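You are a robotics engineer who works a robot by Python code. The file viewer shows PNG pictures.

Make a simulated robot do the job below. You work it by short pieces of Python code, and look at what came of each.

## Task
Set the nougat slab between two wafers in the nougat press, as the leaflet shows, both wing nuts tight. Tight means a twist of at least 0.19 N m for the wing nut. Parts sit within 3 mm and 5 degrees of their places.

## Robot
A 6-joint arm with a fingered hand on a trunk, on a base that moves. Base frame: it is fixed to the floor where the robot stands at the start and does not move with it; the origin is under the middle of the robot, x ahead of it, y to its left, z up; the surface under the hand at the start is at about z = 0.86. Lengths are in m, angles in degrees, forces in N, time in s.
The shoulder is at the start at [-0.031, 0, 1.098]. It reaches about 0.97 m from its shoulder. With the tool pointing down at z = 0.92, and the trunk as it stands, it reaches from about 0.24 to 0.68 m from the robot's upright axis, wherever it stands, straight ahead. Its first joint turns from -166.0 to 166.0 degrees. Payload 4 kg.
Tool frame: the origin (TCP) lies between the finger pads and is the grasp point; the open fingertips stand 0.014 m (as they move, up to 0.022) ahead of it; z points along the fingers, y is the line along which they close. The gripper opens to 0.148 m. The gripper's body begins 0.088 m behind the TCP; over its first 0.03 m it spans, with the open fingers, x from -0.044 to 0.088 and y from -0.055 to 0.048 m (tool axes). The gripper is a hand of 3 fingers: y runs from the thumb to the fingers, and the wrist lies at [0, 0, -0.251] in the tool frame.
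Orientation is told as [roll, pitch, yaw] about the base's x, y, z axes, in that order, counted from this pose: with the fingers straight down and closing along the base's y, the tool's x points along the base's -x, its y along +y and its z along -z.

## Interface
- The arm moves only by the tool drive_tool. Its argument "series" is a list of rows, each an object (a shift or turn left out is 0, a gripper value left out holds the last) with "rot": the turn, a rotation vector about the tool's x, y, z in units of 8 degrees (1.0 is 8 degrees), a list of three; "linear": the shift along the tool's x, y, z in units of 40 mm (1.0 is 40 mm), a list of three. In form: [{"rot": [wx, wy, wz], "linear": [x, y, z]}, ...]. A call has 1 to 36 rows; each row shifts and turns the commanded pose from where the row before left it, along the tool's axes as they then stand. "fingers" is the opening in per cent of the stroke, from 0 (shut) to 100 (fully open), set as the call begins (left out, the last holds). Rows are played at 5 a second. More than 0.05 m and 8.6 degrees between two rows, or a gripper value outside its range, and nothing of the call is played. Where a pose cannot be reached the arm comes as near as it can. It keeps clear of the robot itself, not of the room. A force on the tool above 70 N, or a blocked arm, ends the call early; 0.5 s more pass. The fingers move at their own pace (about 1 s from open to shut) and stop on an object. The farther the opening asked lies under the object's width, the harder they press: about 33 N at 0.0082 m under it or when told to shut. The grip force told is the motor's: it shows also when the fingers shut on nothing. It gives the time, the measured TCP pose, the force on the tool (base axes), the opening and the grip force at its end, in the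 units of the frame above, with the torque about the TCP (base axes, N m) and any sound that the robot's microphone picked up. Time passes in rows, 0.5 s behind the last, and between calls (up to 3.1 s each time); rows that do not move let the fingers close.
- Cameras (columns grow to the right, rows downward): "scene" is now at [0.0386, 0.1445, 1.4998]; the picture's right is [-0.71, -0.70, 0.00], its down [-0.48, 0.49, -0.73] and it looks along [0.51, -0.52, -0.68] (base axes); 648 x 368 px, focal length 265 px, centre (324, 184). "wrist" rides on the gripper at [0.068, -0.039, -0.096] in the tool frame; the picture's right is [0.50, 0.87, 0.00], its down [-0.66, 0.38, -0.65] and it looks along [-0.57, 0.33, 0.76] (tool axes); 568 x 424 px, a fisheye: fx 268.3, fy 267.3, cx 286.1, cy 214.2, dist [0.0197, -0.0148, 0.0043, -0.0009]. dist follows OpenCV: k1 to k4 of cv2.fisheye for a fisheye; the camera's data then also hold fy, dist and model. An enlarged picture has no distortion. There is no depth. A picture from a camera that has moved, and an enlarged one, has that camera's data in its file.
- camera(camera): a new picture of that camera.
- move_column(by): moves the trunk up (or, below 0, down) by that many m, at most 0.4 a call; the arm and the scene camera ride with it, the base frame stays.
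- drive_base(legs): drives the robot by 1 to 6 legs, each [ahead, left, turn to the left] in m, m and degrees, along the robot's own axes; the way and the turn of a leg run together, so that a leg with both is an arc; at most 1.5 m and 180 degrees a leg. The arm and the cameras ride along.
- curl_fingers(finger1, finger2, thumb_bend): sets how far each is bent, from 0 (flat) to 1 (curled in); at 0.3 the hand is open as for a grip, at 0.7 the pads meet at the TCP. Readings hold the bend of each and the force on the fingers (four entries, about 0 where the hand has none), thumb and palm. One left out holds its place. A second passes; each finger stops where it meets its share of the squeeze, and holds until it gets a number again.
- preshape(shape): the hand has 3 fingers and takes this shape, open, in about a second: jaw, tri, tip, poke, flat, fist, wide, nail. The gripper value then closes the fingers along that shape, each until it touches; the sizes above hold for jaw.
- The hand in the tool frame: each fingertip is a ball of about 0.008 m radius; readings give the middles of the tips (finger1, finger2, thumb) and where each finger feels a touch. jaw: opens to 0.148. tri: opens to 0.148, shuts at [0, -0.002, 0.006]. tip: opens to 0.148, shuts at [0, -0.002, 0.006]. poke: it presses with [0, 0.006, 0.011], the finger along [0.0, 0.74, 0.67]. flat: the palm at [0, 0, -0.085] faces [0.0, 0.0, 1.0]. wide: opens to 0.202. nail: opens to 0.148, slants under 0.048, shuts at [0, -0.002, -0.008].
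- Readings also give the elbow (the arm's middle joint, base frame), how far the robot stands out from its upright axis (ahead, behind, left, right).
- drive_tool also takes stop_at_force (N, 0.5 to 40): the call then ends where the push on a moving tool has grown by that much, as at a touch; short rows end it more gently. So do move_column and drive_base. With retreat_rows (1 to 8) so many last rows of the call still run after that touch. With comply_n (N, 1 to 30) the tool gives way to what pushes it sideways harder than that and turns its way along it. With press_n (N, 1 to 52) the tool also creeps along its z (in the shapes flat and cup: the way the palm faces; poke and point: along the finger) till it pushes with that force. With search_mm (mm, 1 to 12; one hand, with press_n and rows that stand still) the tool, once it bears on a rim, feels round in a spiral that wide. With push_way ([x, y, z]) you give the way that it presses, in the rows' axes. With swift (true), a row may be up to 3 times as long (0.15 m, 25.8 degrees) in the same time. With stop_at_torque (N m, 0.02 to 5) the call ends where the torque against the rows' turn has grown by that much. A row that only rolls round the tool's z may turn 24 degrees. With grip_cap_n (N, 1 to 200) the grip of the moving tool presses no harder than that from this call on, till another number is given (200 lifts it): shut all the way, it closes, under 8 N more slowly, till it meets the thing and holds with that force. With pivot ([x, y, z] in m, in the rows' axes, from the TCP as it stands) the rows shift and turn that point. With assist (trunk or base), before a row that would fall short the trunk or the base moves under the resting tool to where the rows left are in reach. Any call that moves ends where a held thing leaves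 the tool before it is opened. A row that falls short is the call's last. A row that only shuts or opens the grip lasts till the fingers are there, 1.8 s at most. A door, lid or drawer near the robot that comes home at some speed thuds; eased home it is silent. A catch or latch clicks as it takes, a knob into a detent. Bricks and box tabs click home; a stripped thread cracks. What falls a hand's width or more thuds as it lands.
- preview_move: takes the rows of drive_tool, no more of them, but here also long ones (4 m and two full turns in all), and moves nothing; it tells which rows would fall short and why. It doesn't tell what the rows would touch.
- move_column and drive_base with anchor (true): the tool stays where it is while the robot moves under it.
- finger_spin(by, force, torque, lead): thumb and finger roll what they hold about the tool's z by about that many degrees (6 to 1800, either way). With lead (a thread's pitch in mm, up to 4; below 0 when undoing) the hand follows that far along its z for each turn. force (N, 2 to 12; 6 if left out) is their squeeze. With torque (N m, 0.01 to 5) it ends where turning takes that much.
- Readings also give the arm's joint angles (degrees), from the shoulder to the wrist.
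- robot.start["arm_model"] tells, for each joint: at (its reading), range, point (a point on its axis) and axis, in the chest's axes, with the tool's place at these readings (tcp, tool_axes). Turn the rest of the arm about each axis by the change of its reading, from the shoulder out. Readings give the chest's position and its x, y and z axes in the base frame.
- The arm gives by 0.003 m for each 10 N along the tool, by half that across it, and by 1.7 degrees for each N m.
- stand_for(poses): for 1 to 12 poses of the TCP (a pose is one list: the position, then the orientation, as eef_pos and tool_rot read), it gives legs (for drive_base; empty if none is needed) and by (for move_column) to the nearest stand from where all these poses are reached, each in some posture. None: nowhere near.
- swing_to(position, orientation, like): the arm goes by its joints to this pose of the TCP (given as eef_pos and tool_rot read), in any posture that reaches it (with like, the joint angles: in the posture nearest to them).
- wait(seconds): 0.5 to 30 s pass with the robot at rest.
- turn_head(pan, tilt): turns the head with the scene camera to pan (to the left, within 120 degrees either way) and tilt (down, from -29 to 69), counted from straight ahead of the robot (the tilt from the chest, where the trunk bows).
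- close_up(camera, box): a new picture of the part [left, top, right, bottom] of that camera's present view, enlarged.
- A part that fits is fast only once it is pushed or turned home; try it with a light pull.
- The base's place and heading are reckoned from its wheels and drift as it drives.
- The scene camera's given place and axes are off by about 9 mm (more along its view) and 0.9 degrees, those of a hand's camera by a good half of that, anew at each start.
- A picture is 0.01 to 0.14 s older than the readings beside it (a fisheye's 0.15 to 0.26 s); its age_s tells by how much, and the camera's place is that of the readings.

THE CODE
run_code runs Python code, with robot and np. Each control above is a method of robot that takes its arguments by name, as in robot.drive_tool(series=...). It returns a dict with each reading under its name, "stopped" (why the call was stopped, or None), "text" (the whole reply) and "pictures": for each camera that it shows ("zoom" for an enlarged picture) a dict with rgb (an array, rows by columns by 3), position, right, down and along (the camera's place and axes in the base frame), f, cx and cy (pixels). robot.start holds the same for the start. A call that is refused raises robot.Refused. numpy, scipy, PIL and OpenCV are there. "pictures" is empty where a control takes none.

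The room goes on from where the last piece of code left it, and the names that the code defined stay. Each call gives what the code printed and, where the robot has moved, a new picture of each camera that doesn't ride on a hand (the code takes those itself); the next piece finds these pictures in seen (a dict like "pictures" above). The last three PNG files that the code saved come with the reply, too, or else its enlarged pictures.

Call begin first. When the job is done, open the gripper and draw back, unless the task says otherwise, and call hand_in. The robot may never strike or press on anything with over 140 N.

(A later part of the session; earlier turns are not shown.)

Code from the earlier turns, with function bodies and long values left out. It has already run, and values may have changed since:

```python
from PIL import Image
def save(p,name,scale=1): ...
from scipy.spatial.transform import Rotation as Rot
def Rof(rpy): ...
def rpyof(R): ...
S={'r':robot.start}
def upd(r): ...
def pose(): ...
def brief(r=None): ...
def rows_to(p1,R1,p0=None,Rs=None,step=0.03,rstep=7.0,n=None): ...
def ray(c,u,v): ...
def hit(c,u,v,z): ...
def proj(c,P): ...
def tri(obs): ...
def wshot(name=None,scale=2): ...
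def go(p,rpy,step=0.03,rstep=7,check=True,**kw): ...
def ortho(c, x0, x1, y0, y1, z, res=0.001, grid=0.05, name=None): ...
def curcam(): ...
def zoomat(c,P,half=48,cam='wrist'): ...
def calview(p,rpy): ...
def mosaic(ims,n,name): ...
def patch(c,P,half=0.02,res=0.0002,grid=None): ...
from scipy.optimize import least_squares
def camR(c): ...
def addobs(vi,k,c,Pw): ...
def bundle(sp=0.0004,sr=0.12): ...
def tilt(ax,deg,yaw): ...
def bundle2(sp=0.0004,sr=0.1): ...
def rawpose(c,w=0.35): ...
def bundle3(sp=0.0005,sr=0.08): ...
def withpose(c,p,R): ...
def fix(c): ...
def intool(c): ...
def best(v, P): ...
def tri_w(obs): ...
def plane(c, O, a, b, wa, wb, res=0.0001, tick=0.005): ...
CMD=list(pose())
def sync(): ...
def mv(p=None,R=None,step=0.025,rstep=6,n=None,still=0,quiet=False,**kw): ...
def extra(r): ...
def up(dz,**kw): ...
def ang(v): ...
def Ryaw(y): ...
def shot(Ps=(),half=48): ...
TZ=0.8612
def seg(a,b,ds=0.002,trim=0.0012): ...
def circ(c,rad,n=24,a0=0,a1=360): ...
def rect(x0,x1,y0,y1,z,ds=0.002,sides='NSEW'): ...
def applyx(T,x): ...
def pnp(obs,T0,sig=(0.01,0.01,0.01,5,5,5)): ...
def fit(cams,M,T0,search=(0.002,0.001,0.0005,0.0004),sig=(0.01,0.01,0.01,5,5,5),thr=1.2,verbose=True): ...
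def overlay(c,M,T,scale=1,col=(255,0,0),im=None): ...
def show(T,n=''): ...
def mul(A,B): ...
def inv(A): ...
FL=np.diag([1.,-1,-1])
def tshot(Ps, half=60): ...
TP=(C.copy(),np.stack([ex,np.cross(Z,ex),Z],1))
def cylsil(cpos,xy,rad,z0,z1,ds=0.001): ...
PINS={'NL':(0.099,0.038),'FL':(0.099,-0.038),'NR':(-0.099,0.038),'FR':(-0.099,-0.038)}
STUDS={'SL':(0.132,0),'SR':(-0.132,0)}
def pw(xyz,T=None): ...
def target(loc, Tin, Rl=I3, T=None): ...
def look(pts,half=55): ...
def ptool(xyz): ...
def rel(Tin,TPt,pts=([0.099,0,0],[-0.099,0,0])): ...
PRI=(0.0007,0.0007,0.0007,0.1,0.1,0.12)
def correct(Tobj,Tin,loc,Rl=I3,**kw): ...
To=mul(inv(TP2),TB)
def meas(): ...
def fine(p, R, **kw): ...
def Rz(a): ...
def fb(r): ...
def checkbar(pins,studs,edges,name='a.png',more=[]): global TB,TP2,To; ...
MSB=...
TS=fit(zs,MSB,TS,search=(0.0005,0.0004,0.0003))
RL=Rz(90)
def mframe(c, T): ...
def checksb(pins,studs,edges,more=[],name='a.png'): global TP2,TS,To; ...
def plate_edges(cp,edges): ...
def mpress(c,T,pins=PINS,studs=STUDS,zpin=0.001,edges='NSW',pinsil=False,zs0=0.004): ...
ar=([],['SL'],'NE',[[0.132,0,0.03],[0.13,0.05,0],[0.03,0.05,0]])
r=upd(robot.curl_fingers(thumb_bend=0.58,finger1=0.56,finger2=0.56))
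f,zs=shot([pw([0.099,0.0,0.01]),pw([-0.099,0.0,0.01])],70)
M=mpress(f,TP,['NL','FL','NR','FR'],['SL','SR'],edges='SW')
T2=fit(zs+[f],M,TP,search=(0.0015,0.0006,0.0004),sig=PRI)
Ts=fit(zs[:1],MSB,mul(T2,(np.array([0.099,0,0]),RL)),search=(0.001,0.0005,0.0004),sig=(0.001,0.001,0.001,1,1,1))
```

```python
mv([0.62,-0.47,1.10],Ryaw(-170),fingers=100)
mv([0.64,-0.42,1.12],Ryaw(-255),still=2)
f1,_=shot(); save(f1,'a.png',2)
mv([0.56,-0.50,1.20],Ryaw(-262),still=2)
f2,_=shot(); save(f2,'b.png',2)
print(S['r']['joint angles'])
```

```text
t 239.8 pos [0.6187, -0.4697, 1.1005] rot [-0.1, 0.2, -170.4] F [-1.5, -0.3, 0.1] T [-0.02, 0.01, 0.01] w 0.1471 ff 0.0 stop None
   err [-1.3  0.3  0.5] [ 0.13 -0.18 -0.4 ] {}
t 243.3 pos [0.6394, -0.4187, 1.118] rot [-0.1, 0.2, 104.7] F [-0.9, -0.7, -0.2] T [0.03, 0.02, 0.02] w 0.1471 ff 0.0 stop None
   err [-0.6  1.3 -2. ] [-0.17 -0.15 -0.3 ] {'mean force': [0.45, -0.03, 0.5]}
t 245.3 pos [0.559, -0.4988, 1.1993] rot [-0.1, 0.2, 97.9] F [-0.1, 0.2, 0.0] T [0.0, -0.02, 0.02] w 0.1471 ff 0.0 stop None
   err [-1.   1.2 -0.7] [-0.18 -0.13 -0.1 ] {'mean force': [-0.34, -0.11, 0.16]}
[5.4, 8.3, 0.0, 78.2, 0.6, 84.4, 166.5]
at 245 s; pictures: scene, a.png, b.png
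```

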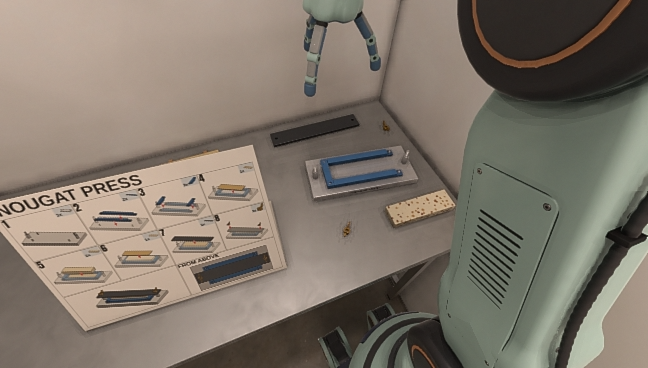

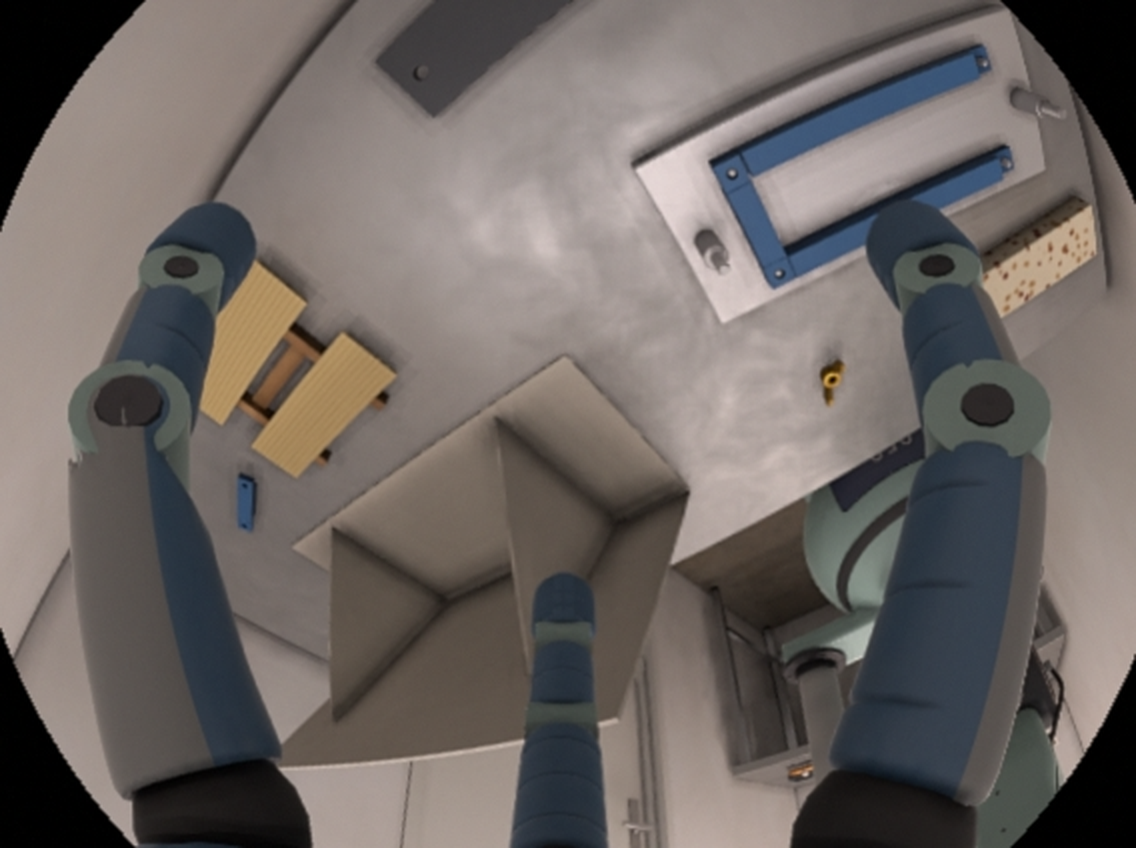

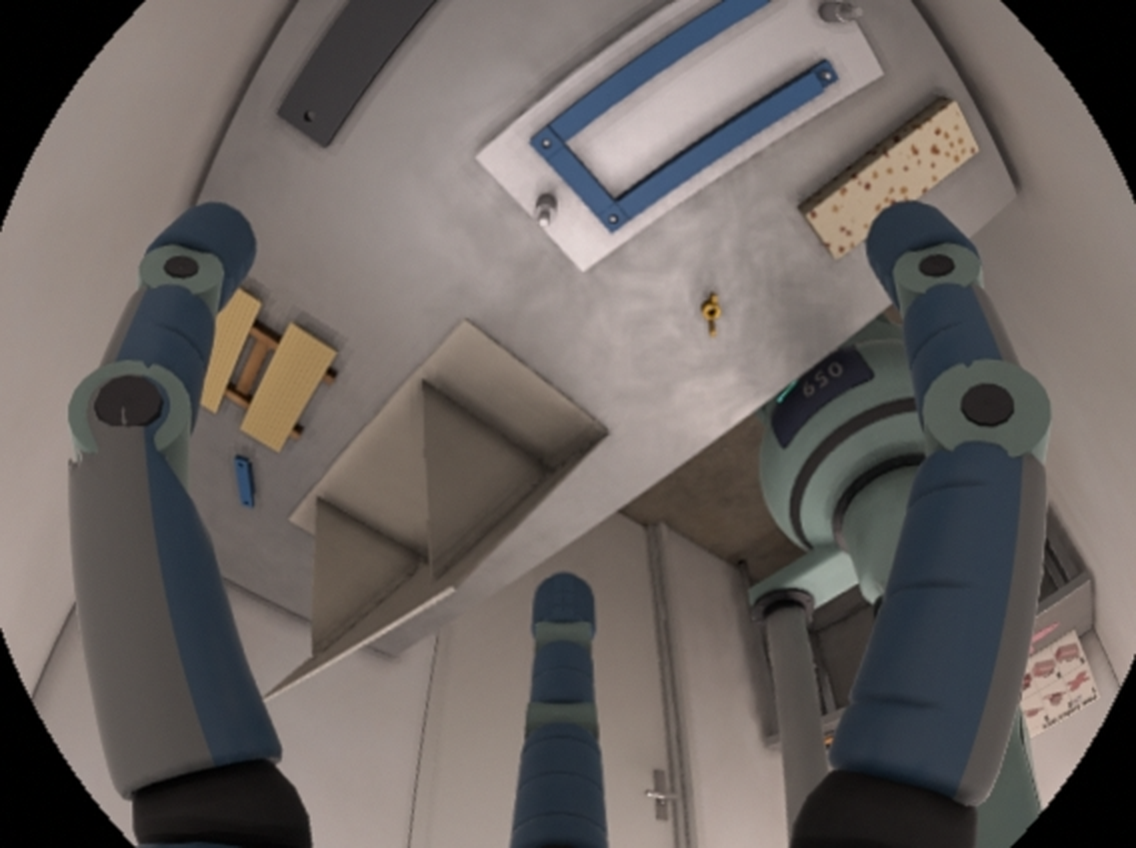

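```python
sc=seen['scene']
print('topR',tri([(f1,618/2,723/2),(f2,454/2,590/2),(sc,252.5,145)]))
print('baseBR',tri([(f1,566/2,355/2),(f2,467/2,320/2)]))
print('baseBL',tri([(f1,292/2,546/2),(f2,289/2,518/2)]))
print('frontR',tri([(f1,689/2,493/2),(f2,608/2,433/2)]))
print('strutL top',tri([(f1,334/2,719/2),(f2,313/2,656/2)]))
print('topL',tri([(f1,268/2,768/2),(f2,266/2,698/2)]))
print('w1',tri([(f1,396/2,374/2),(f2,336/2,351/2)]),tri([(f1,296/2,477/2),(f2,278/2,451/2)]),tri([(f1,341/2,332/2),(f2,292/2,323/2)]),tri([(f1,252/2,447/2),(f2,241/2,429/2)]))
print('w2',tri([(f1,306/2,302/2),(f2,261/2,302/2)]),tri([(f1,221/2,423/2),(f2,216/2,413/2)]))
print('bar2',hit(f1,245/2,484/2,0.877),hit(f1,245/2,525/2,0.877))
for uv in [(355,0),(250,140),(215,195)]: print('backwall',hit(f1,uv[0]/2,uv[1]/2,TZ))
for uv in [(236,612),(320,657)]: print('left edge',hit(f1,uv[0]/2,uv[1]/2,TZ))
for uv in [(680,567),(800,500),(1100,295)]: print('front edge',hit(f1,uv[0]/2,uv[1]/2,TZ))
AM=robot.start['arm_model']
def fk(q,r=None):
    r=r or S['r']; Rc=np.array(r['chest axes']).T; pc=np.array(r['chest position'])
    T=(np.zeros(3),np.eye(3)); out=[]
    for i in range(7):
        pt=np.array(AM['point'][i]); ax=np.array(AM['axis'][i])
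        out.append((pc+Rc@(T[0]+T[1]@pt),Rc@T[1]@ax))
        if np.linalg.norm(ax)>0:
            Ri=Rot.from_rotvec(ax*np.radians(q[i]-AM['at'][i])).as_matrix(); T=mul(T,(pt-Ri@pt,Ri))
    return out,(pc+Rc@(T[0]+T[1]@np.array(AM['tcp'])),Rc@T[1]@np.array(AM['tool_axes']).T)
o,T=fk(S['r']['joint angles']); print(T[0],pose()[0],S['r']['elbow'],o[3][0],o[4],o[5][0])
```

```text
topR (array([ 0.49649918, -0.3072274 ,  1.12671969]), [array([-1.6,  1.5]), array([-2.9,  1.2]), array([2.8, 1.7])])
baseBR (array([ 0.53135956, -0.30835606,  0.84885321]), [array([ 0.1, -0.2]), array([-0. ,  0.2])])
baseBL (array([0.58563375, 0.11193036, 0.85193961]), [array([ 0.6, -0.6]), array([-0.5,  0.5])])
frontR (array([ 0.34065411, -0.28594132,  0.85744358]), [array([ 0.4, -0.8]), array([-0.3,  0.8])])
strutL top (array([0.50421112, 0.03536387, 1.05959274]), [array([ 0.1, -0.1]), array([-0.1,  0.1])])
topL (array([0.53931349, 0.08696809, 1.11763724]), [array([ 2.1, -1.4]), array([-1.8,  1.2])])
w1 (array([ 0.62435727, -0.21061876,  0.86618451]), [array([ 0.3, -0.6]), array([-0.2,  0.5])]) (array([ 0.63532374, -0.03226055,  0.86752543]), [array([ 0.4, -0.5]), array([-0.3,  0.4])]) (array([ 0.67960949, -0.20209249,  0.85220694]), [array([ 0.3, -0.6]), array([-0.2,  0.5])]) (array([ 0.6890827 , -0.02950208,  0.86332753]), [array([ 0.4, -0.5]), array([-0.3,  0.5])])
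w2 (array([ 0.71670059, -0.21235163,  0.86108223]), [array([ 0.3, -0.6]), array([-0.2,  0.5])]) (array([ 0.73022353, -0.01457994,  0.84851539]), [array([ 0.4, -0.4]), array([-0.3,  0.4])])
bar2 [0.67608833 0.01490676 0.877     ] [0.65184966 0.08705956 0.877     ]
backwall [ 0.81416576 -0.41327076  0.8612    ]
backwall [ 0.82061058 -0.29333188  0.8612    ]
backwall [ 0.82500319 -0.23985999  0.8612    ]
left edge [0.5881705  0.37082981 0.8612    ]
left edge [0.42648769 0.38612792 0.8612    ]
front edge [ 0.24795904 -0.20423276  0.8612    ]
front edge [ 0.24559162 -0.36140612  0.8612    ]
front edge [ 0.23025847 -0.75982231  0.8612    ]
[ 0.55977086 -0.49846299  1.20045157] [ 0.559  -0.4988  1.1993] [0.2125, -0.4603, 1.4458] [ 0.21263734 -0.4636047   1.44527017] (array([ 0.32586324, -0.47425055,  1.47291477]), array([ 0.99085117, -0.0980725 , -0.09266959])) [ 0.55865641 -0.49732292  1.45115874]
at 245 s; pictures: none, as the robot has not moved
```

```python
LA=np.array([0.495,-0.31,1.135]);LB=np.array([0.547,0.105,1.135])
def ik(p,R,r=None):
    q0=np.array((r or S['r'])['joint angles'],float)
    def f(x):
        q=np.insert(x,2,0); _,T=fk(q,r); return np.r_[(T[0]-p)*100,Rot.from_matrix(T[1]@R.T).as_rotvec()*10]
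    s=least_squares(f,np.delete(q0,2)); return np.insert(s.x,2,0),s.cost
def clear(p,R,r=None):
    q,cst=ik(np.array(p),R,r); o,T=fk(q,r)
    w=o[5][0]; e=o[3][0]; sh=o[1][0]; fo=w-o[4][1]*0.33
    E=LA+np.linspace(0,1,60)[:,None]*(LB-LA)
    def d(a,b):
        P=a+np.linspace(0,1,50)[:,None]*(b-a); return round(np.min(np.linalg.norm(P[:,None]-E[None],axis=2)),3)
    return dict(q=q.round(0),cost=round(cst,4),fore=d(w,fo),upper=d(sh,e),hand=d(w,T[0]),elbow=e.round(3))
mv([0.62,-0.46,1.10],Ryaw(-170),fingers=40)
mv([0.655,-0.42,1.08],Ryaw(-90))
r=upd(robot.drive_base(legs=[[0.035,0.37,0]])); brief(); print(r['robot x, y, heading'],r['chest position'],r['stands out']); sync()
upd(robot.turn_head(pan=-30,tilt=50))
print(clear([0.669,0.055,0.878],Ryaw(-71)))
print(clear([0.66,-0.12,0.89],Ryaw(-94)))
print(clear([0.755,-0.12,0.89],Ryaw(-94)))
f,_=shot(); save(f,'a.png',2)
```

```text
t 248.9 pos [0.6191, -0.4587, 1.0987] rot [0.3, 0.0, -170.3] F [-0.3, 0.4, -0.1] T [-0.03, 0.0, 0.0] w 0.059 ff 0.0 stop None
   err [-0.9  1.3 -1.3] [-0.3  -0.05 -0.3 ] {}
t 252.2 pos [0.6568, -0.4186, 1.081] rot [0.2, -0.3, -90.4] F [0.1, 0.2, 0.2] T [-0.01, -0.01, -0.01] w 0.059 ff 0.0 stop None
   err [1.8 1.4 1. ] [-0.3 -0.2 -0.4] {}
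t 256.1 pos [0.689, -0.0598, 1.0811] rot [0.2, -0.2, -90.2] F [-0.3, -0.1, 0.8] T [0.0, -0.01, 0.02] w 0.059 ff 0.0 stop None
[0.1294, -0.0964, -0.1] [0.0699, -0.098, 1.1041] [0.607, 0.293, 0.353, 0.26]
{'q': array([-15.,  39.,   0.,  83.,  -3.,  50.,  -2.]), 'cost': np.float64(0.0), 'fore': np.float64(0.082), 'upper': np.float64(0.232), 'hand': np.float64(0.127), 'elbow': array([ 0.393, -0.028,  1.323])}
{'q': array([ 2., 34.,  0., 90.,  0., 47.,  1.]), 'cost': np.float64(0.0), 'fore': np.float64(0.1), 'upper': np.float64(0.251), 'hand': np.float64(0.14), 'elbow': array([ 0.381, -0.108,  1.348])}
{'q': array([ 2., 48.,  0., 62.,  0., 61.,  2.]), 'cost': np.float64(0.0), 'fore': np.float64(0.117), 'upper': np.float64(0.162), 'hand': np.float64(0.234), 'elbow': array([ 0.433, -0.109,  1.272])}
at 257 s; pictures: scene, a.png
```

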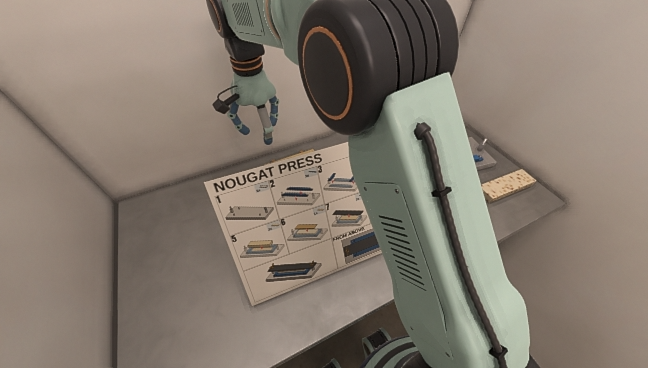

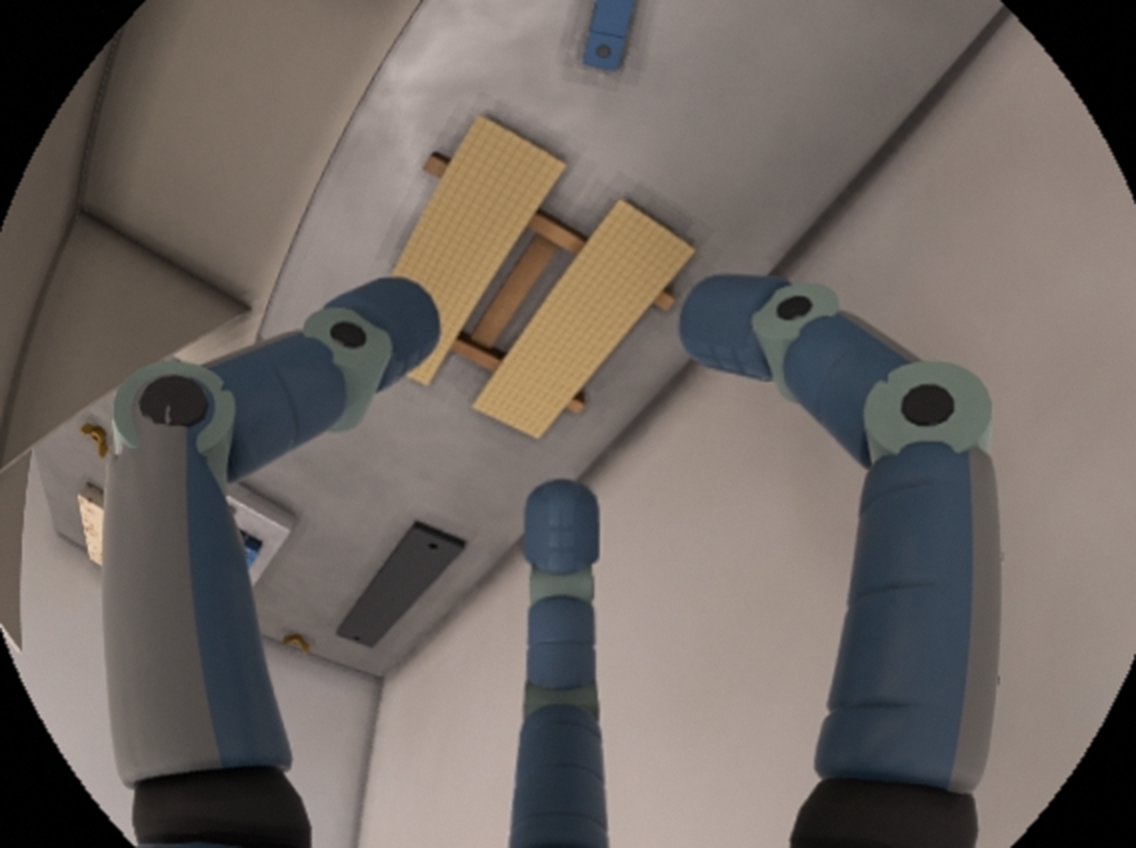

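```python
r=upd(robot.move_column(by=0.06,anchor=True)); brief(); print(r['chest position'],r['chest axes'],r['trunk travel left (down, up)'],r['stands out']); sync()
print(clear([0.669,0.055,0.878],Ryaw(-71)))
print(clear([0.755,-0.12,0.89],Ryaw(-94)))
print(robot.preview_move(series=rows_to([0.669,0.055,0.878],Ryaw(-71)))['text'])
mv([0.672,0.055,1.0],Ryaw(-71),still=2)
f,zs=shot([[0.665,0.05,0.877]],70); save(f,'a.png',2)
ortho(f,0.60,0.73,-0.02,0.12,0.877,res=0.0002,grid=0.01,name='b.png')
```

```text
t 258.8 pos [0.6874, -0.0605, 1.0804] rot [0.2, -0.3, -90.2] F [-1.0, -0.3, -0.1] T [-0.02, -0.04, 0.0] w 0.059 ff 0.0 stop None
[0.0887, -0.0979, 1.1645] [[0.9967, 0.0015, -0.0816], [-0.0015, 1.0, 0.0], [0.0816, 0.0001, 0.9967]] [-0.31, 0.007] [0.606, 0.26, 0.358, 0.26]
{'q': array([-15.,  47.,   0.,  88.,  -2.,  41.,  -2.]), 'cost': np.float64(0.0), 'fore': np.float64(0.096), 'upper': np.float64(0.25), 'hand': np.float64(0.127), 'elbow': array([ 0.425, -0.018,  1.365])}
{'q': array([ 2., 54.,  0., 69.,  0., 52.,  2.]), 'cost': np.float64(0.0), 'fore': np.float64(0.149), 'upper': np.float64(0.196), 'hand': np.float64(0.234), 'elbow': array([ 0.459, -0.109,  1.323])}
every row is in reach
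fingertips at the last pose, as now bent (base frame): [[0.679, 0.092, 0.872], [0.7, 0.031, 0.872], [0.635, 0.043, 0.872]]
t 260.6 pos [0.6739, 0.0554, 1.0009] rot [0.2, 0.1, -71.2] F [-0.1, -0.6, -0.2] T [-0.01, 0.0, 0.01] w 0.059 ff 0.0 stop None
   err [1.9 0.4 0.9] [ 0.16 -0.16 -0.2 ] {'mean force': [-0.08, -0.06, -0.35]}
at 261 s; pictures: scene, a.png, b.png
```

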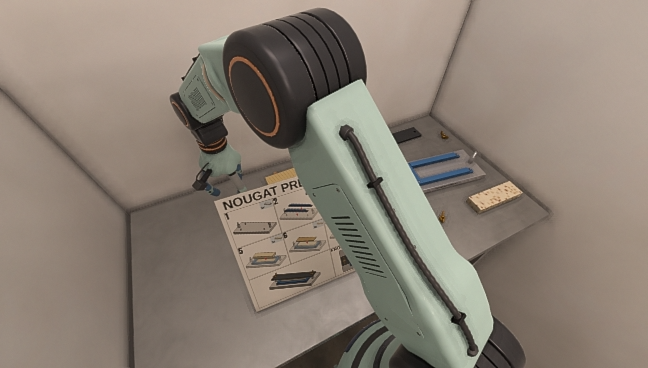

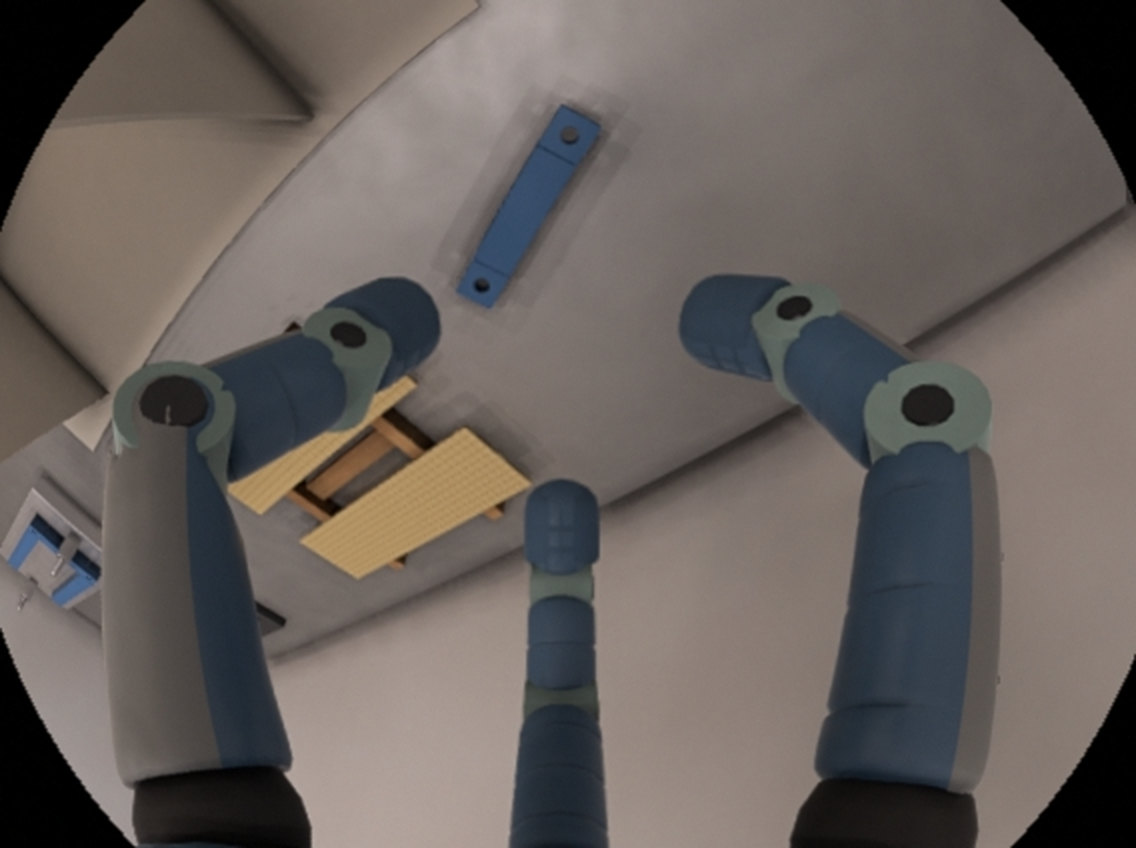

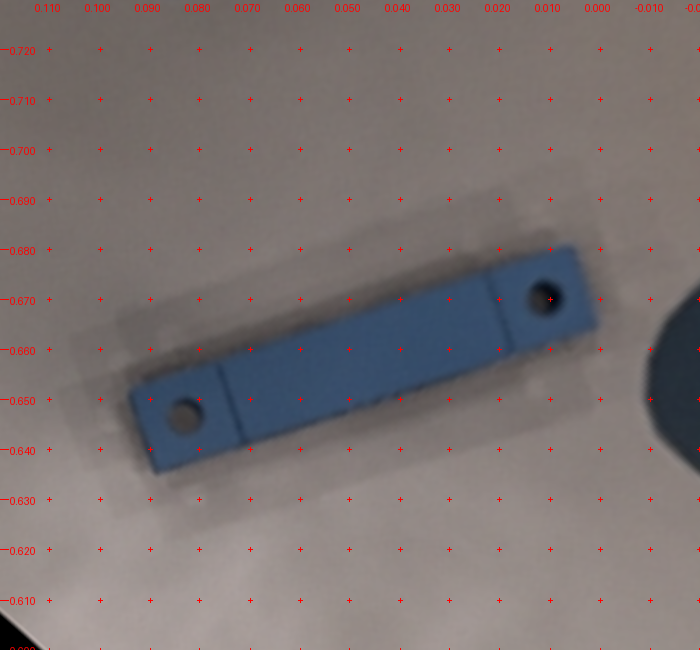

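```python
h1=np.array([0.6468,0.083,TZ]);h2=np.array([0.6703,0.011,TZ])
Ts=((h1+h2)/2,Rz(ang(h1-h2)))
Rg=Ryaw(ang(Ts[1][:,0])-180); pg=Ts[0]+0.0035*Rg[:,1]; pg[2]=0.8785
fine(pg+[0,0,0.04],Rg,step=0.012,stop_at_force=4,fingers=36)
f,zs=shot([h1+[0,0,0.016],h2+[0,0,0.016]],70)
Ts=fit(zs,MSB,Ts,search=(0.0015,0.001,0.0006,0.0004),sig=(0.003,0.003,0.001,0.2,0.2,2)); show(Ts)
mosaic([overlay(z,MSB,Ts) for z in zs],2,'a.png')
```

```text
t 264.6 pos [0.6615, 0.048, 0.9174] rot [0.0, 0.0, -71.9] F [0.2, 0.3, 0.2] T [-0.01, 0.01, 0.0] w 0.0531 ff 0.1 stop None
   err [ 1.8  0.7 -0. ] [ 0.17 -0.19 -0.15] {'mean force': [0.28, 0.39, -0.13]}
fit n 304 of 276 median res 0.51 inl 0.96 dx mm [-0.26  1.34  1.22] deg [0.58 0.6  0.46]
 [658.29  48.34 862.42] [  0.39  -0.74 108.53]
at 265 s; pictures: scene, a.png
```

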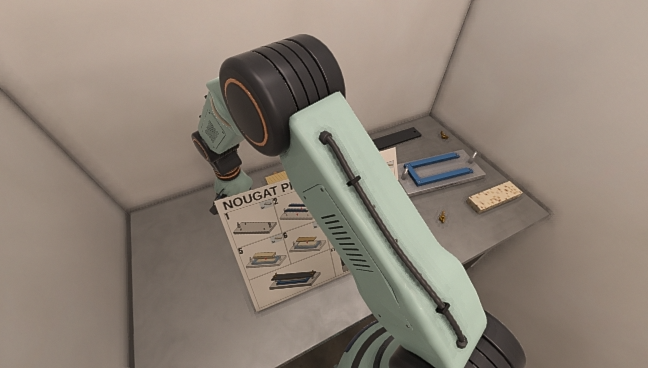

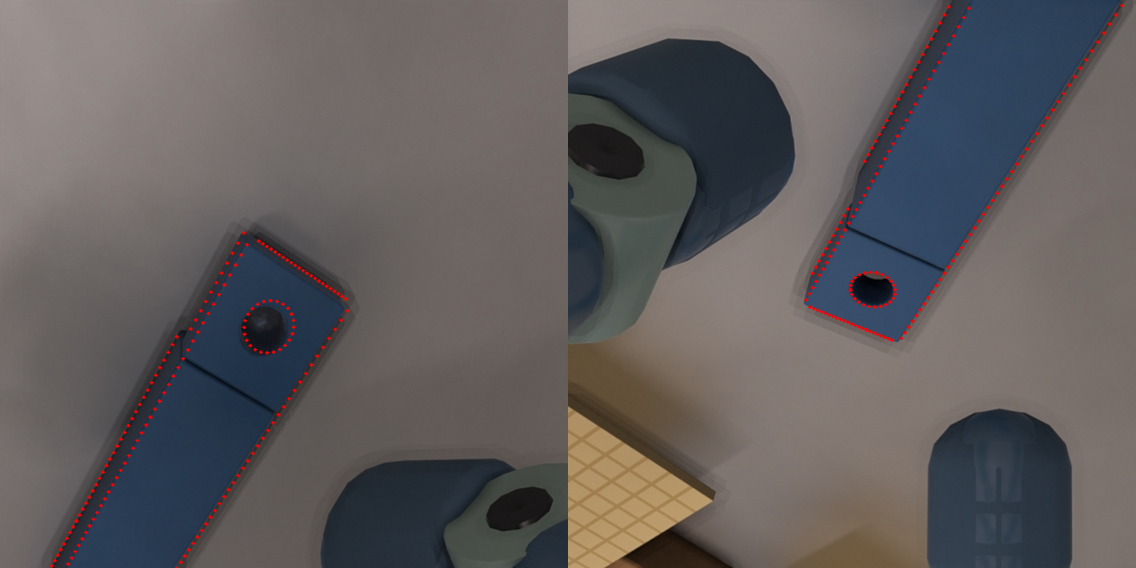

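```python
Rg=Ryaw(ang(Ts[1][:,0])-180); pg=Ts[0]+0.0035*Rg[:,1]-0.0005*Rg[:,0]; pg[2]=0.8787
fine(pg+[0,0,0.008],Rg,step=0.008,stop_at_force=4)
fine(pg,Rg,step=0.003,stop_at_force=4); print(meas()[0],pg)
r=upd(robot.curl_fingers(finger1=0.62,finger2=0.62,thumb_bend=0.59)); fb(r)
for b in [0.62,0.655]:
    r=upd(robot.curl_fingers(thumb_bend=b)); fb(r)
brief(r)
r=up(0.01,step=0.004,still=1); r=up(0.04,step=0.01,still=2); fb(r)
t,zs,Tw=look([[0.036,-0.003,0.004],[-0.036,-0.003,0.004]],60)
TS=(np.array([0,-0.002,0.0175]),FL)
TS=fit(zs,MSB,TS,search=(0.0015,0.001,0.0006,0.0004,0.0003)); show((TS[0],TS[1]@FL))
mosaic([overlay(z,MSB,TS) for z in zs],2,'a.png')
```

```text
t 266.4 pos [0.6598, 0.0495, 0.8864] rot [-0.1, -0.1, -71.5] F [-0.2, -0.5, 0.3] T [-0.01, -0.01, -0.05] w 0.0531 ff 0.0 stop None
   err [0.5 1.  0.3] [ 0.01 -0.13 -0.19] {'mean force': [-0.58, -0.09, -0.08]}
t 267.6 pos [0.6631, 0.0488, 0.8795] rot [0.0, -0.1, -71.5] F [0.3, -1.5, -0.2] T [-0.02, 0.01, 0.0] w 0.0531 ff 0.0 stop None
   err [2.7 0.6 1.2] [-0.09 -0.13 -0.2 ] {'mean force': [-0.55, 0.11, 0.05]}
[0.66304784 0.04881265 0.87940333] [0.66176503 0.04898108 0.8787    ]
[0.62, 0.62, 0.59] [[0.0196, 0.0108, 0.0065], [-0.0204, 0.0102, 0.006], [0.0005, -0.0281, 0.0056]] [0.0, 0.1, 0.0, 0.0, 0.1, 0.0] None
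[0.62, 0.62, 0.62] [[0.0206, 0.0123, 0.0064], [-0.0204, 0.0102, 0.006], [0.0, -0.0218, 0.0066]] [0.1, 0.0, 0.0, 0.1, 0.0, 0.1] None
[0.62, 0.62, 0.64] [[0.0204, 0.0106, 0.0059], [-0.0198, 0.0112, 0.0049], [0.0, -0.0173, 0.0071]] [3.8, 3.4, 0.0, 0.0, 7.1, 0.0] [[0.02, 0.0052, 0.0065], [-0.02, 0.0054, 0.0049], [0.0001, -0.0133, 0.0061]]
t 271.0 pos [0.6631, 0.0488, 0.8794] rot [-0.1, -0.1, -71.5] F [-0.4, 0.1, 0.4] T [0.01, 0.0, 0.03] w 0.0206 ff 6.7 stop None
t 271.9 pos [0.6622, 0.0494, 0.8895] rot [0.0, -0.1, -71.4] F [0.5, -0.2, -0.4] T [0.0, -0.01, 0.0] w 0.0206 ff 7.0 stop None
   err [1.8 1.2 1.2] [-0.09 -0.13 -0.1 ] {'touch': [[0.0202, 0.005, 0.0056], [-0.0197, 0.0051, 0.0045], [0.0002, -0.0126, 0.0061]]}
t 273.4 pos [0.663, 0.0485, 0.9298] rot [0.0, -0.1, -71.5] F [0.6, -0.2, -0.3] T [0.0, 0.0, 0.02] w 0.0206 ff 6.4 stop None
   err [2.6 0.3 1.5] [-0.09 -0.13 -0.2 ] {'mean force': [0.01, -0.29, 0.37], 'touch': [[0.0197, 0.0047, 0.0057], [-0.0202, 0.0052, 0.0049], [-0.0003, -0.013, 0.0058]]}
[0.62, 0.62, 0.64] [[0.0204, 0.0106, 0.0059], [-0.0198, 0.0112, 0.0049], [-0.0001, -0.0195, 0.005]] [3.8, 3.5, 0.0, 0.0, 7.1, 0.0] [[0.0197, 0.0047, 0.0057], [-0.0202, 0.0052, 0.0049], [-0.0003, -0.013, 0.0058]]
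fit n 151 of 276 median res 0.64 inl 1.0 dx mm [-0.07  1.72 -0.83] deg [-12.22  -1.58   0.07]
 [-0.07 -0.28 16.67] [-12.22  -1.56   0.24]
at 273 s; pictures: scene, a.png
```

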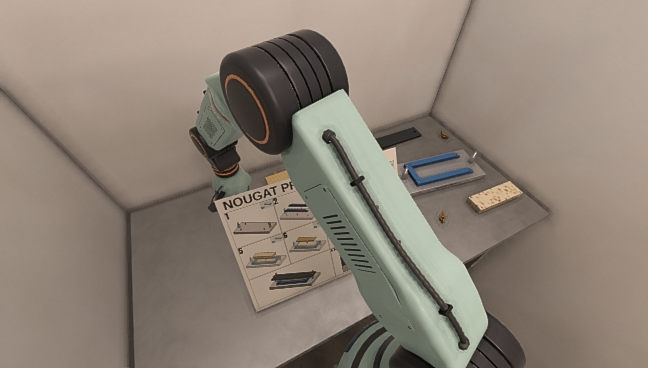

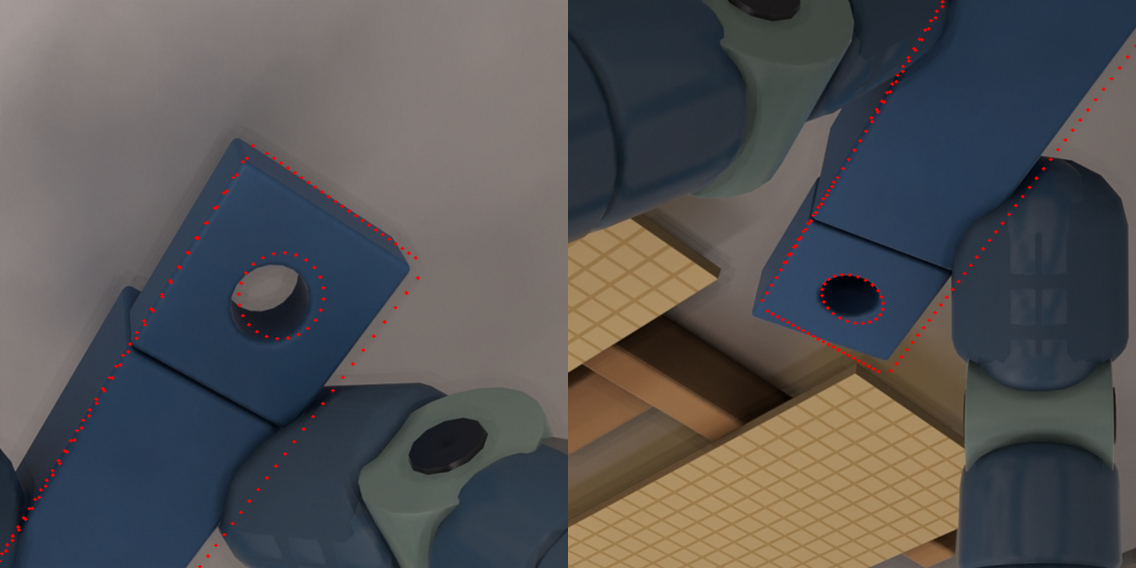

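```python
TS=pnp([(zs[0],[0.038,0,0.016],271,305),(zs[0],[0.0468,0.0088,0.016],244,164),(zs[0],[0.0468,-0.0088,0.016],410,269),(zs[1],[-0.038,0,0.016],848-568,295),(zs[1],[-0.0468,0.0088,0.016],753-568,315),(zs[1],[-0.0468,-0.0088,0.016],887-568,360),(zs[0],[0.028,0.0088,0],128,286),(zs[0],[0.0468,0.0088,0.0087],236,137)],(np.array([0,-0.003,0.018]),FL),sig=(0.01,0.01,0.01,10,10,10))
TS=fit(zs,MSB,TS,search=(0.0005,0.0004,0.0003)); show((TS[0],TS[1]@FL))
mosaic([overlay(z,MSB,TS) for z in zs],2,'a.png')
mv([0.68,0.04,1.08],step=0.02)
mv([0.69,-0.08,1.08],Ryaw(-95),step=0.02,still=1)
upd(robot.turn_head(pan=-50,tilt=69))
c=robot.camera(camera='scene')['pictures']['scene']
ortho(c,-0.15,0.45,-0.55,0.25,0.86,name='b.png')
```

```text
pnp res [-0.7  0.1  0.3 -1.5  0.5  0.5  1.9  0.3 -0.7 -0.9 -0.4  0.6 -1.2 -0.9
  0.3  1.7]
fit n 220 of 276 median res 0.34 inl 1.0 dx mm [ 0.34 -0.36 -0.63] deg [ 0.9   0.04 -0.05]
 [-1.09 -3.99 17.89] [ 0.89 -1.12  0.18]
t 275.5 pos [0.6834, 0.0384, 1.0799] rot [0.0, -0.1, -71.5] F [0.1, -0.3, -1.2] T [0.0, 0.0, 0.0] w 0.0206 ff 7.0 stop None
   err [ 3.4 -1.6 -0.1] [-0.09 -0.13 -0.2 ] {'touch': [[0.0208, 0.005, 0.0063], [-0.0201, 0.0057, 0.0048], [0.0002, -0.0126, 0.0057]]}
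t 277.5 pos [0.692, -0.0809, 1.0808] rot [0.1, -0.2, -95.0] F [0.6, -0.6, -0.9] T [0.01, 0.0, 0.0] w 0.0206 ff 7.2 stop None
   err [ 2.  -0.9  0.8] [-0.21 -0.08  0.  ] {'touch': [[0.0194, 0.0048, 0.0055], [-0.0195, 0.0048, 0.0054], [-0.0001, -0.0128, 0.0064]]}
at 279 s; pictures: scene, a.png, b.png
```

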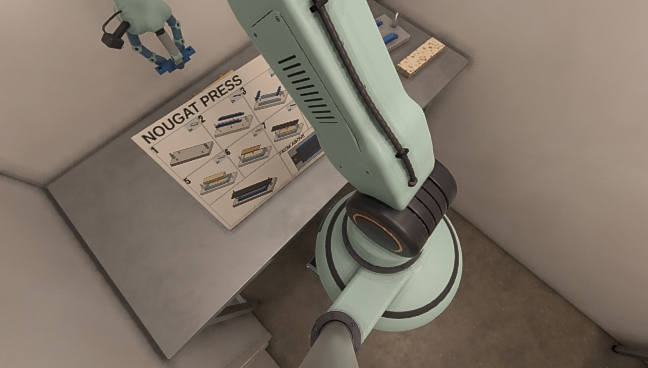

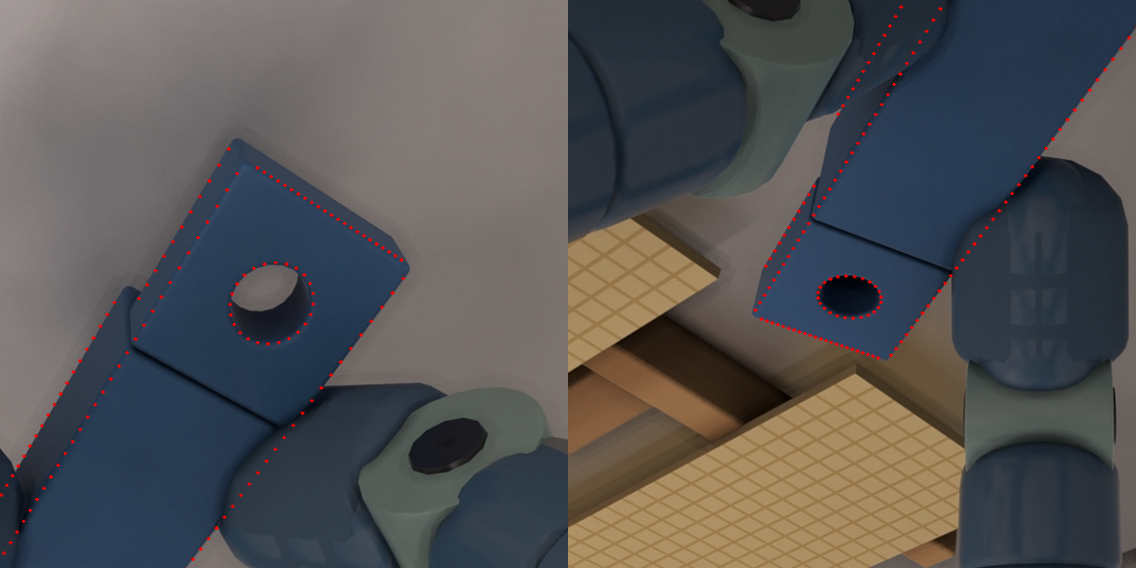

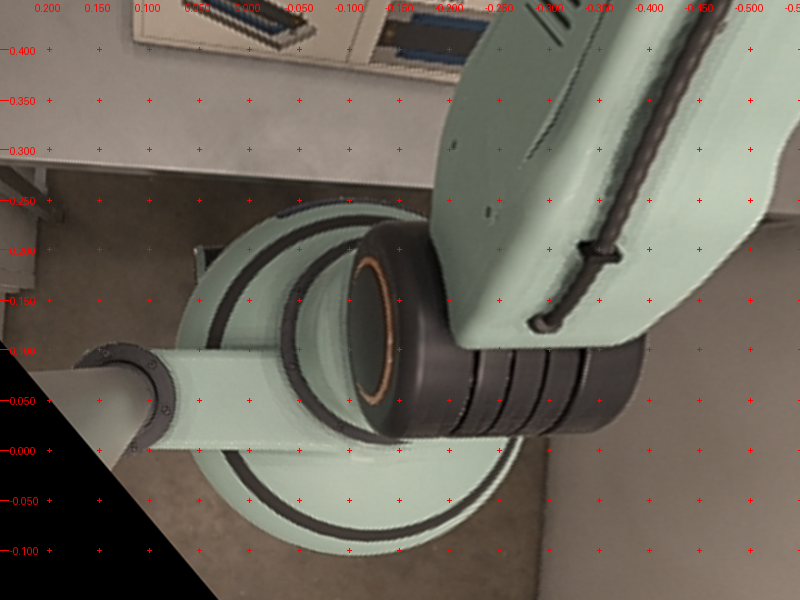

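```python
rhigh=dict(S['r'])
r=upd(robot.move_column(by=-0.06,anchor=True)); brief(); print(r['chest position'],r['robot x, y, heading']); sync(); rlow=dict(r)
for nm,rr in (('low',rlow),('high',rhigh)):
  for bx,by in [(0.115,-0.30),(0.13,-0.30),(0.125,-0.22)]:
    r2=dict(rr); r2['chest position']=np.array(rr['chest position'])+[bx-0.1294,by+0.0964,0]
    print(nm,bx,by)
    for p in ([0.665,-0.125,0.89],[0.755,-0.13,0.89]): print('   ',clear(p,Ryaw(-94),r2))
```

```text
t 280.4 pos [0.6923, -0.0807, 1.0806] rot [0.1, -0.1, -95.0] F [-0.8, 0.1, 0.1] T [-0.02, -0.02, 0.01] w 0.0206 ff 7.0 stop None
[0.0703, -0.0982, 1.1051] [0.1295, -0.0962, -0.1]
low 0.115 -0.3
    {'q': array([-17.,  40.,   0.,  78.,  -3.,  53.,  23.]), 'cost': np.float64(0.0), 'fore': np.float64(0.098), 'upper': np.float64(0.22), 'hand': np.float64(0.146), 'elbow': array([ 0.382, -0.221,  1.318])}
    {'q': array([-15.,  56.,   0.,  46.,  -2.,  69.,  19.]), 'cost': np.float64(0.0), 'fore': np.float64(0.094), 'upper': np.float64(0.12), 'hand': np.float64(0.236), 'elbow': array([ 0.43 , -0.218,  1.227])}
low 0.13 -0.3
    {'q': array([-18.,  38.,   0.,  82.,  -3.,  51.,  24.]), 'cost': np.float64(0.0), 'fore': np.float64(0.102), 'upper': np.float64(0.223), 'hand': np.float64(0.146), 'elbow': array([ 0.389, -0.222,  1.329])}
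    {'q': array([-15.,  53.,   0.,  53.,  -2.,  66.,  20.]), 'cost': np.float64(0.0), 'fore': np.float64(0.109), 'upper': np.float64(0.133), 'hand': np.float64(0.236), 'elbow': array([ 0.437, -0.219,  1.248])}
low 0.125 -0.22
    {'q': array([-10.,  36.,   0.,  86.,  -2.,  49.,  15.]), 'cost': np.float64(0.0), 'fore': np.float64(0.102), 'upper': np.float64(0.237), 'hand': np.float64(0.146), 'elbow': array([ 0.384, -0.178,  1.338])}
    {'q': array([-8., 50.,  0., 58., -1., 63., 13.]), 'cost': np.float64(0.0), 'fore': np.float64(0.114), 'upper': np.float64(0.149), 'hand': np.float64(0.236), 'elbow': array([ 0.433, -0.178,  1.262])}
high 0.115 -0.3
    {'q': array([-17.,  47.,   0.,  84.,  -2.,  44.,  23.]), 'cost': np.float64(0.0), 'fore': np.float64(0.114), 'upper': np.float64(0.242), 'hand': np.float64(0.146), 'elbow': array([ 0.412, -0.21 ,  1.363])}
    {'q': array([-15.,  60.,   0.,  56.,  -1.,  59.,  19.]), 'cost': np.float64(0.0), 'fore': np.float64(0.134), 'upper': np.float64(0.162), 'hand': np.float64(0.236), 'elbow': array([ 0.451, -0.213,  1.287])}
high 0.13 -0.3
    {'q': array([-18.,  46.,   0.,  88.,  -2.,  42.,  24.]), 'cost': np.float64(0.0), 'fore': np.float64(0.117), 'upper': np.float64(0.242), 'hand': np.float64(0.146), 'elbow': array([ 0.42 , -0.21 ,  1.372])}
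    {'q': array([-15.,  58.,   0.,  62.,  -1.,  56.,  20.]), 'cost': np.float64(0.0), 'fore': np.float64(0.144), 'upper': np.float64(0.173), 'hand': np.float64(0.236), 'elbow': array([ 0.459, -0.213,  1.303])}
high 0.125 -0.22
    {'q': array([-10.,  44.,   0.,  91.,  -1.,  40.,  15.]), 'cost': np.float64(0.0), 'fore': np.float64(0.118), 'upper': np.float64(0.253), 'hand': np.float64(0.146), 'elbow': array([ 0.418, -0.172,  1.381])}
    {'q': array([-8., 56.,  0., 66., -1., 54., 13.]), 'cost': np.float64(0.0), 'fore': np.float64(0.148), 'upper': np.float64(0.186), 'hand': np.float64(0.236), 'elbow': array([ 0.457, -0.174,  1.315])}
at 280 s; pictures: scene
```

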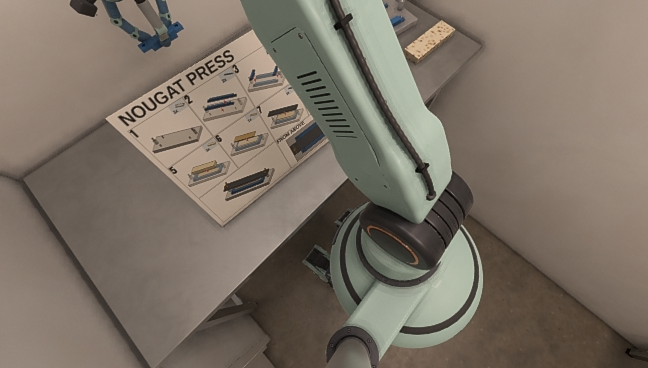

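```python
r=upd(robot.drive_base(legs=[[0.0,-0.215,0]])); brief(); print(r['robot x, y, heading'],r['chest position'],r['stands out']); sync(); fb(r)
mv([0.66,-0.45,1.06],Ryaw(-110),step=0.02)
mv([0.52,-0.55,1.02],Ryaw(-150),step=0.02,still=2)
f,zs=shot([pw([0.11,0.0,0.02]),pw([-0.11,0.0,0.02])],80)
M=mpress(f,TP,['NL','FL','NR','FR'],['SL','SR'],edges='NSW')
mosaic([overlay(z,M,TP,col=(0,255,0)) for z in zs if z],2,'b.png'); Image.fromarray(overlay(f,M,TP,2,col=(0,255,0))).save('a.png')
```

```text
t 282.7 pos [0.6939, -0.2888, 1.0819] rot [-0.1, 0.4, -94.8] F [0.4, 0.0, 0.0] T [-0.01, 0.03, -0.02] w 0.0206 ff 6.8 stop None
[0.1317, -0.3086, 0.1] [0.0721, -0.309, 1.1045] [0.612, 0.292, 0.33, 0.26]
[0.62, 0.62, 0.64] [[0.0204, 0.0106, 0.0059], [-0.0198, 0.0112, 0.0049], [-0.0001, -0.0195, 0.005]] [3.6, 3.5, 0.0, 0.1, 7.1, 0.0] [[0.0195, 0.0042, 0.0058], [-0.0195, 0.0046, 0.0053], [-0.0001, -0.012, 0.0062]]
t 285.5 pos [0.6592, -0.4499, 1.0588] rot [0.1, -0.1, -110.1] F [-0.5, 0.3, -0.7] T [-0.03, 0.0, -0.01] w 0.0206 ff 7.1 stop None
   err [-0.8  0.1 -1.2] [-0.13 -0.06 -0.1 ] {'touch': [[0.0208, 0.0049, 0.007], [-0.0194, 0.0043, 0.0043], [0.0002, -0.0136, 0.0065]]}
t 287.9 pos [0.5169, -0.5488, 1.019] rot [0.0, 0.0, -150.0] F [0.0, 0.0, -0.6] T [-0.03, 0.02, 0.0] w 0.0206 ff 7.4 stop None
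   err [-3.1  1.2 -1. ] [0. 0. 0.] {'mean force': [-0.58, 0.05, -0.57], 'touch': [[0.0197, 0.0054, 0.0056], [-0.0204, 0.0052, 0.0048], [0.0009, -0.0126, 0.0064]]}
at 288 s; pictures: scene, b.png, a.png
```

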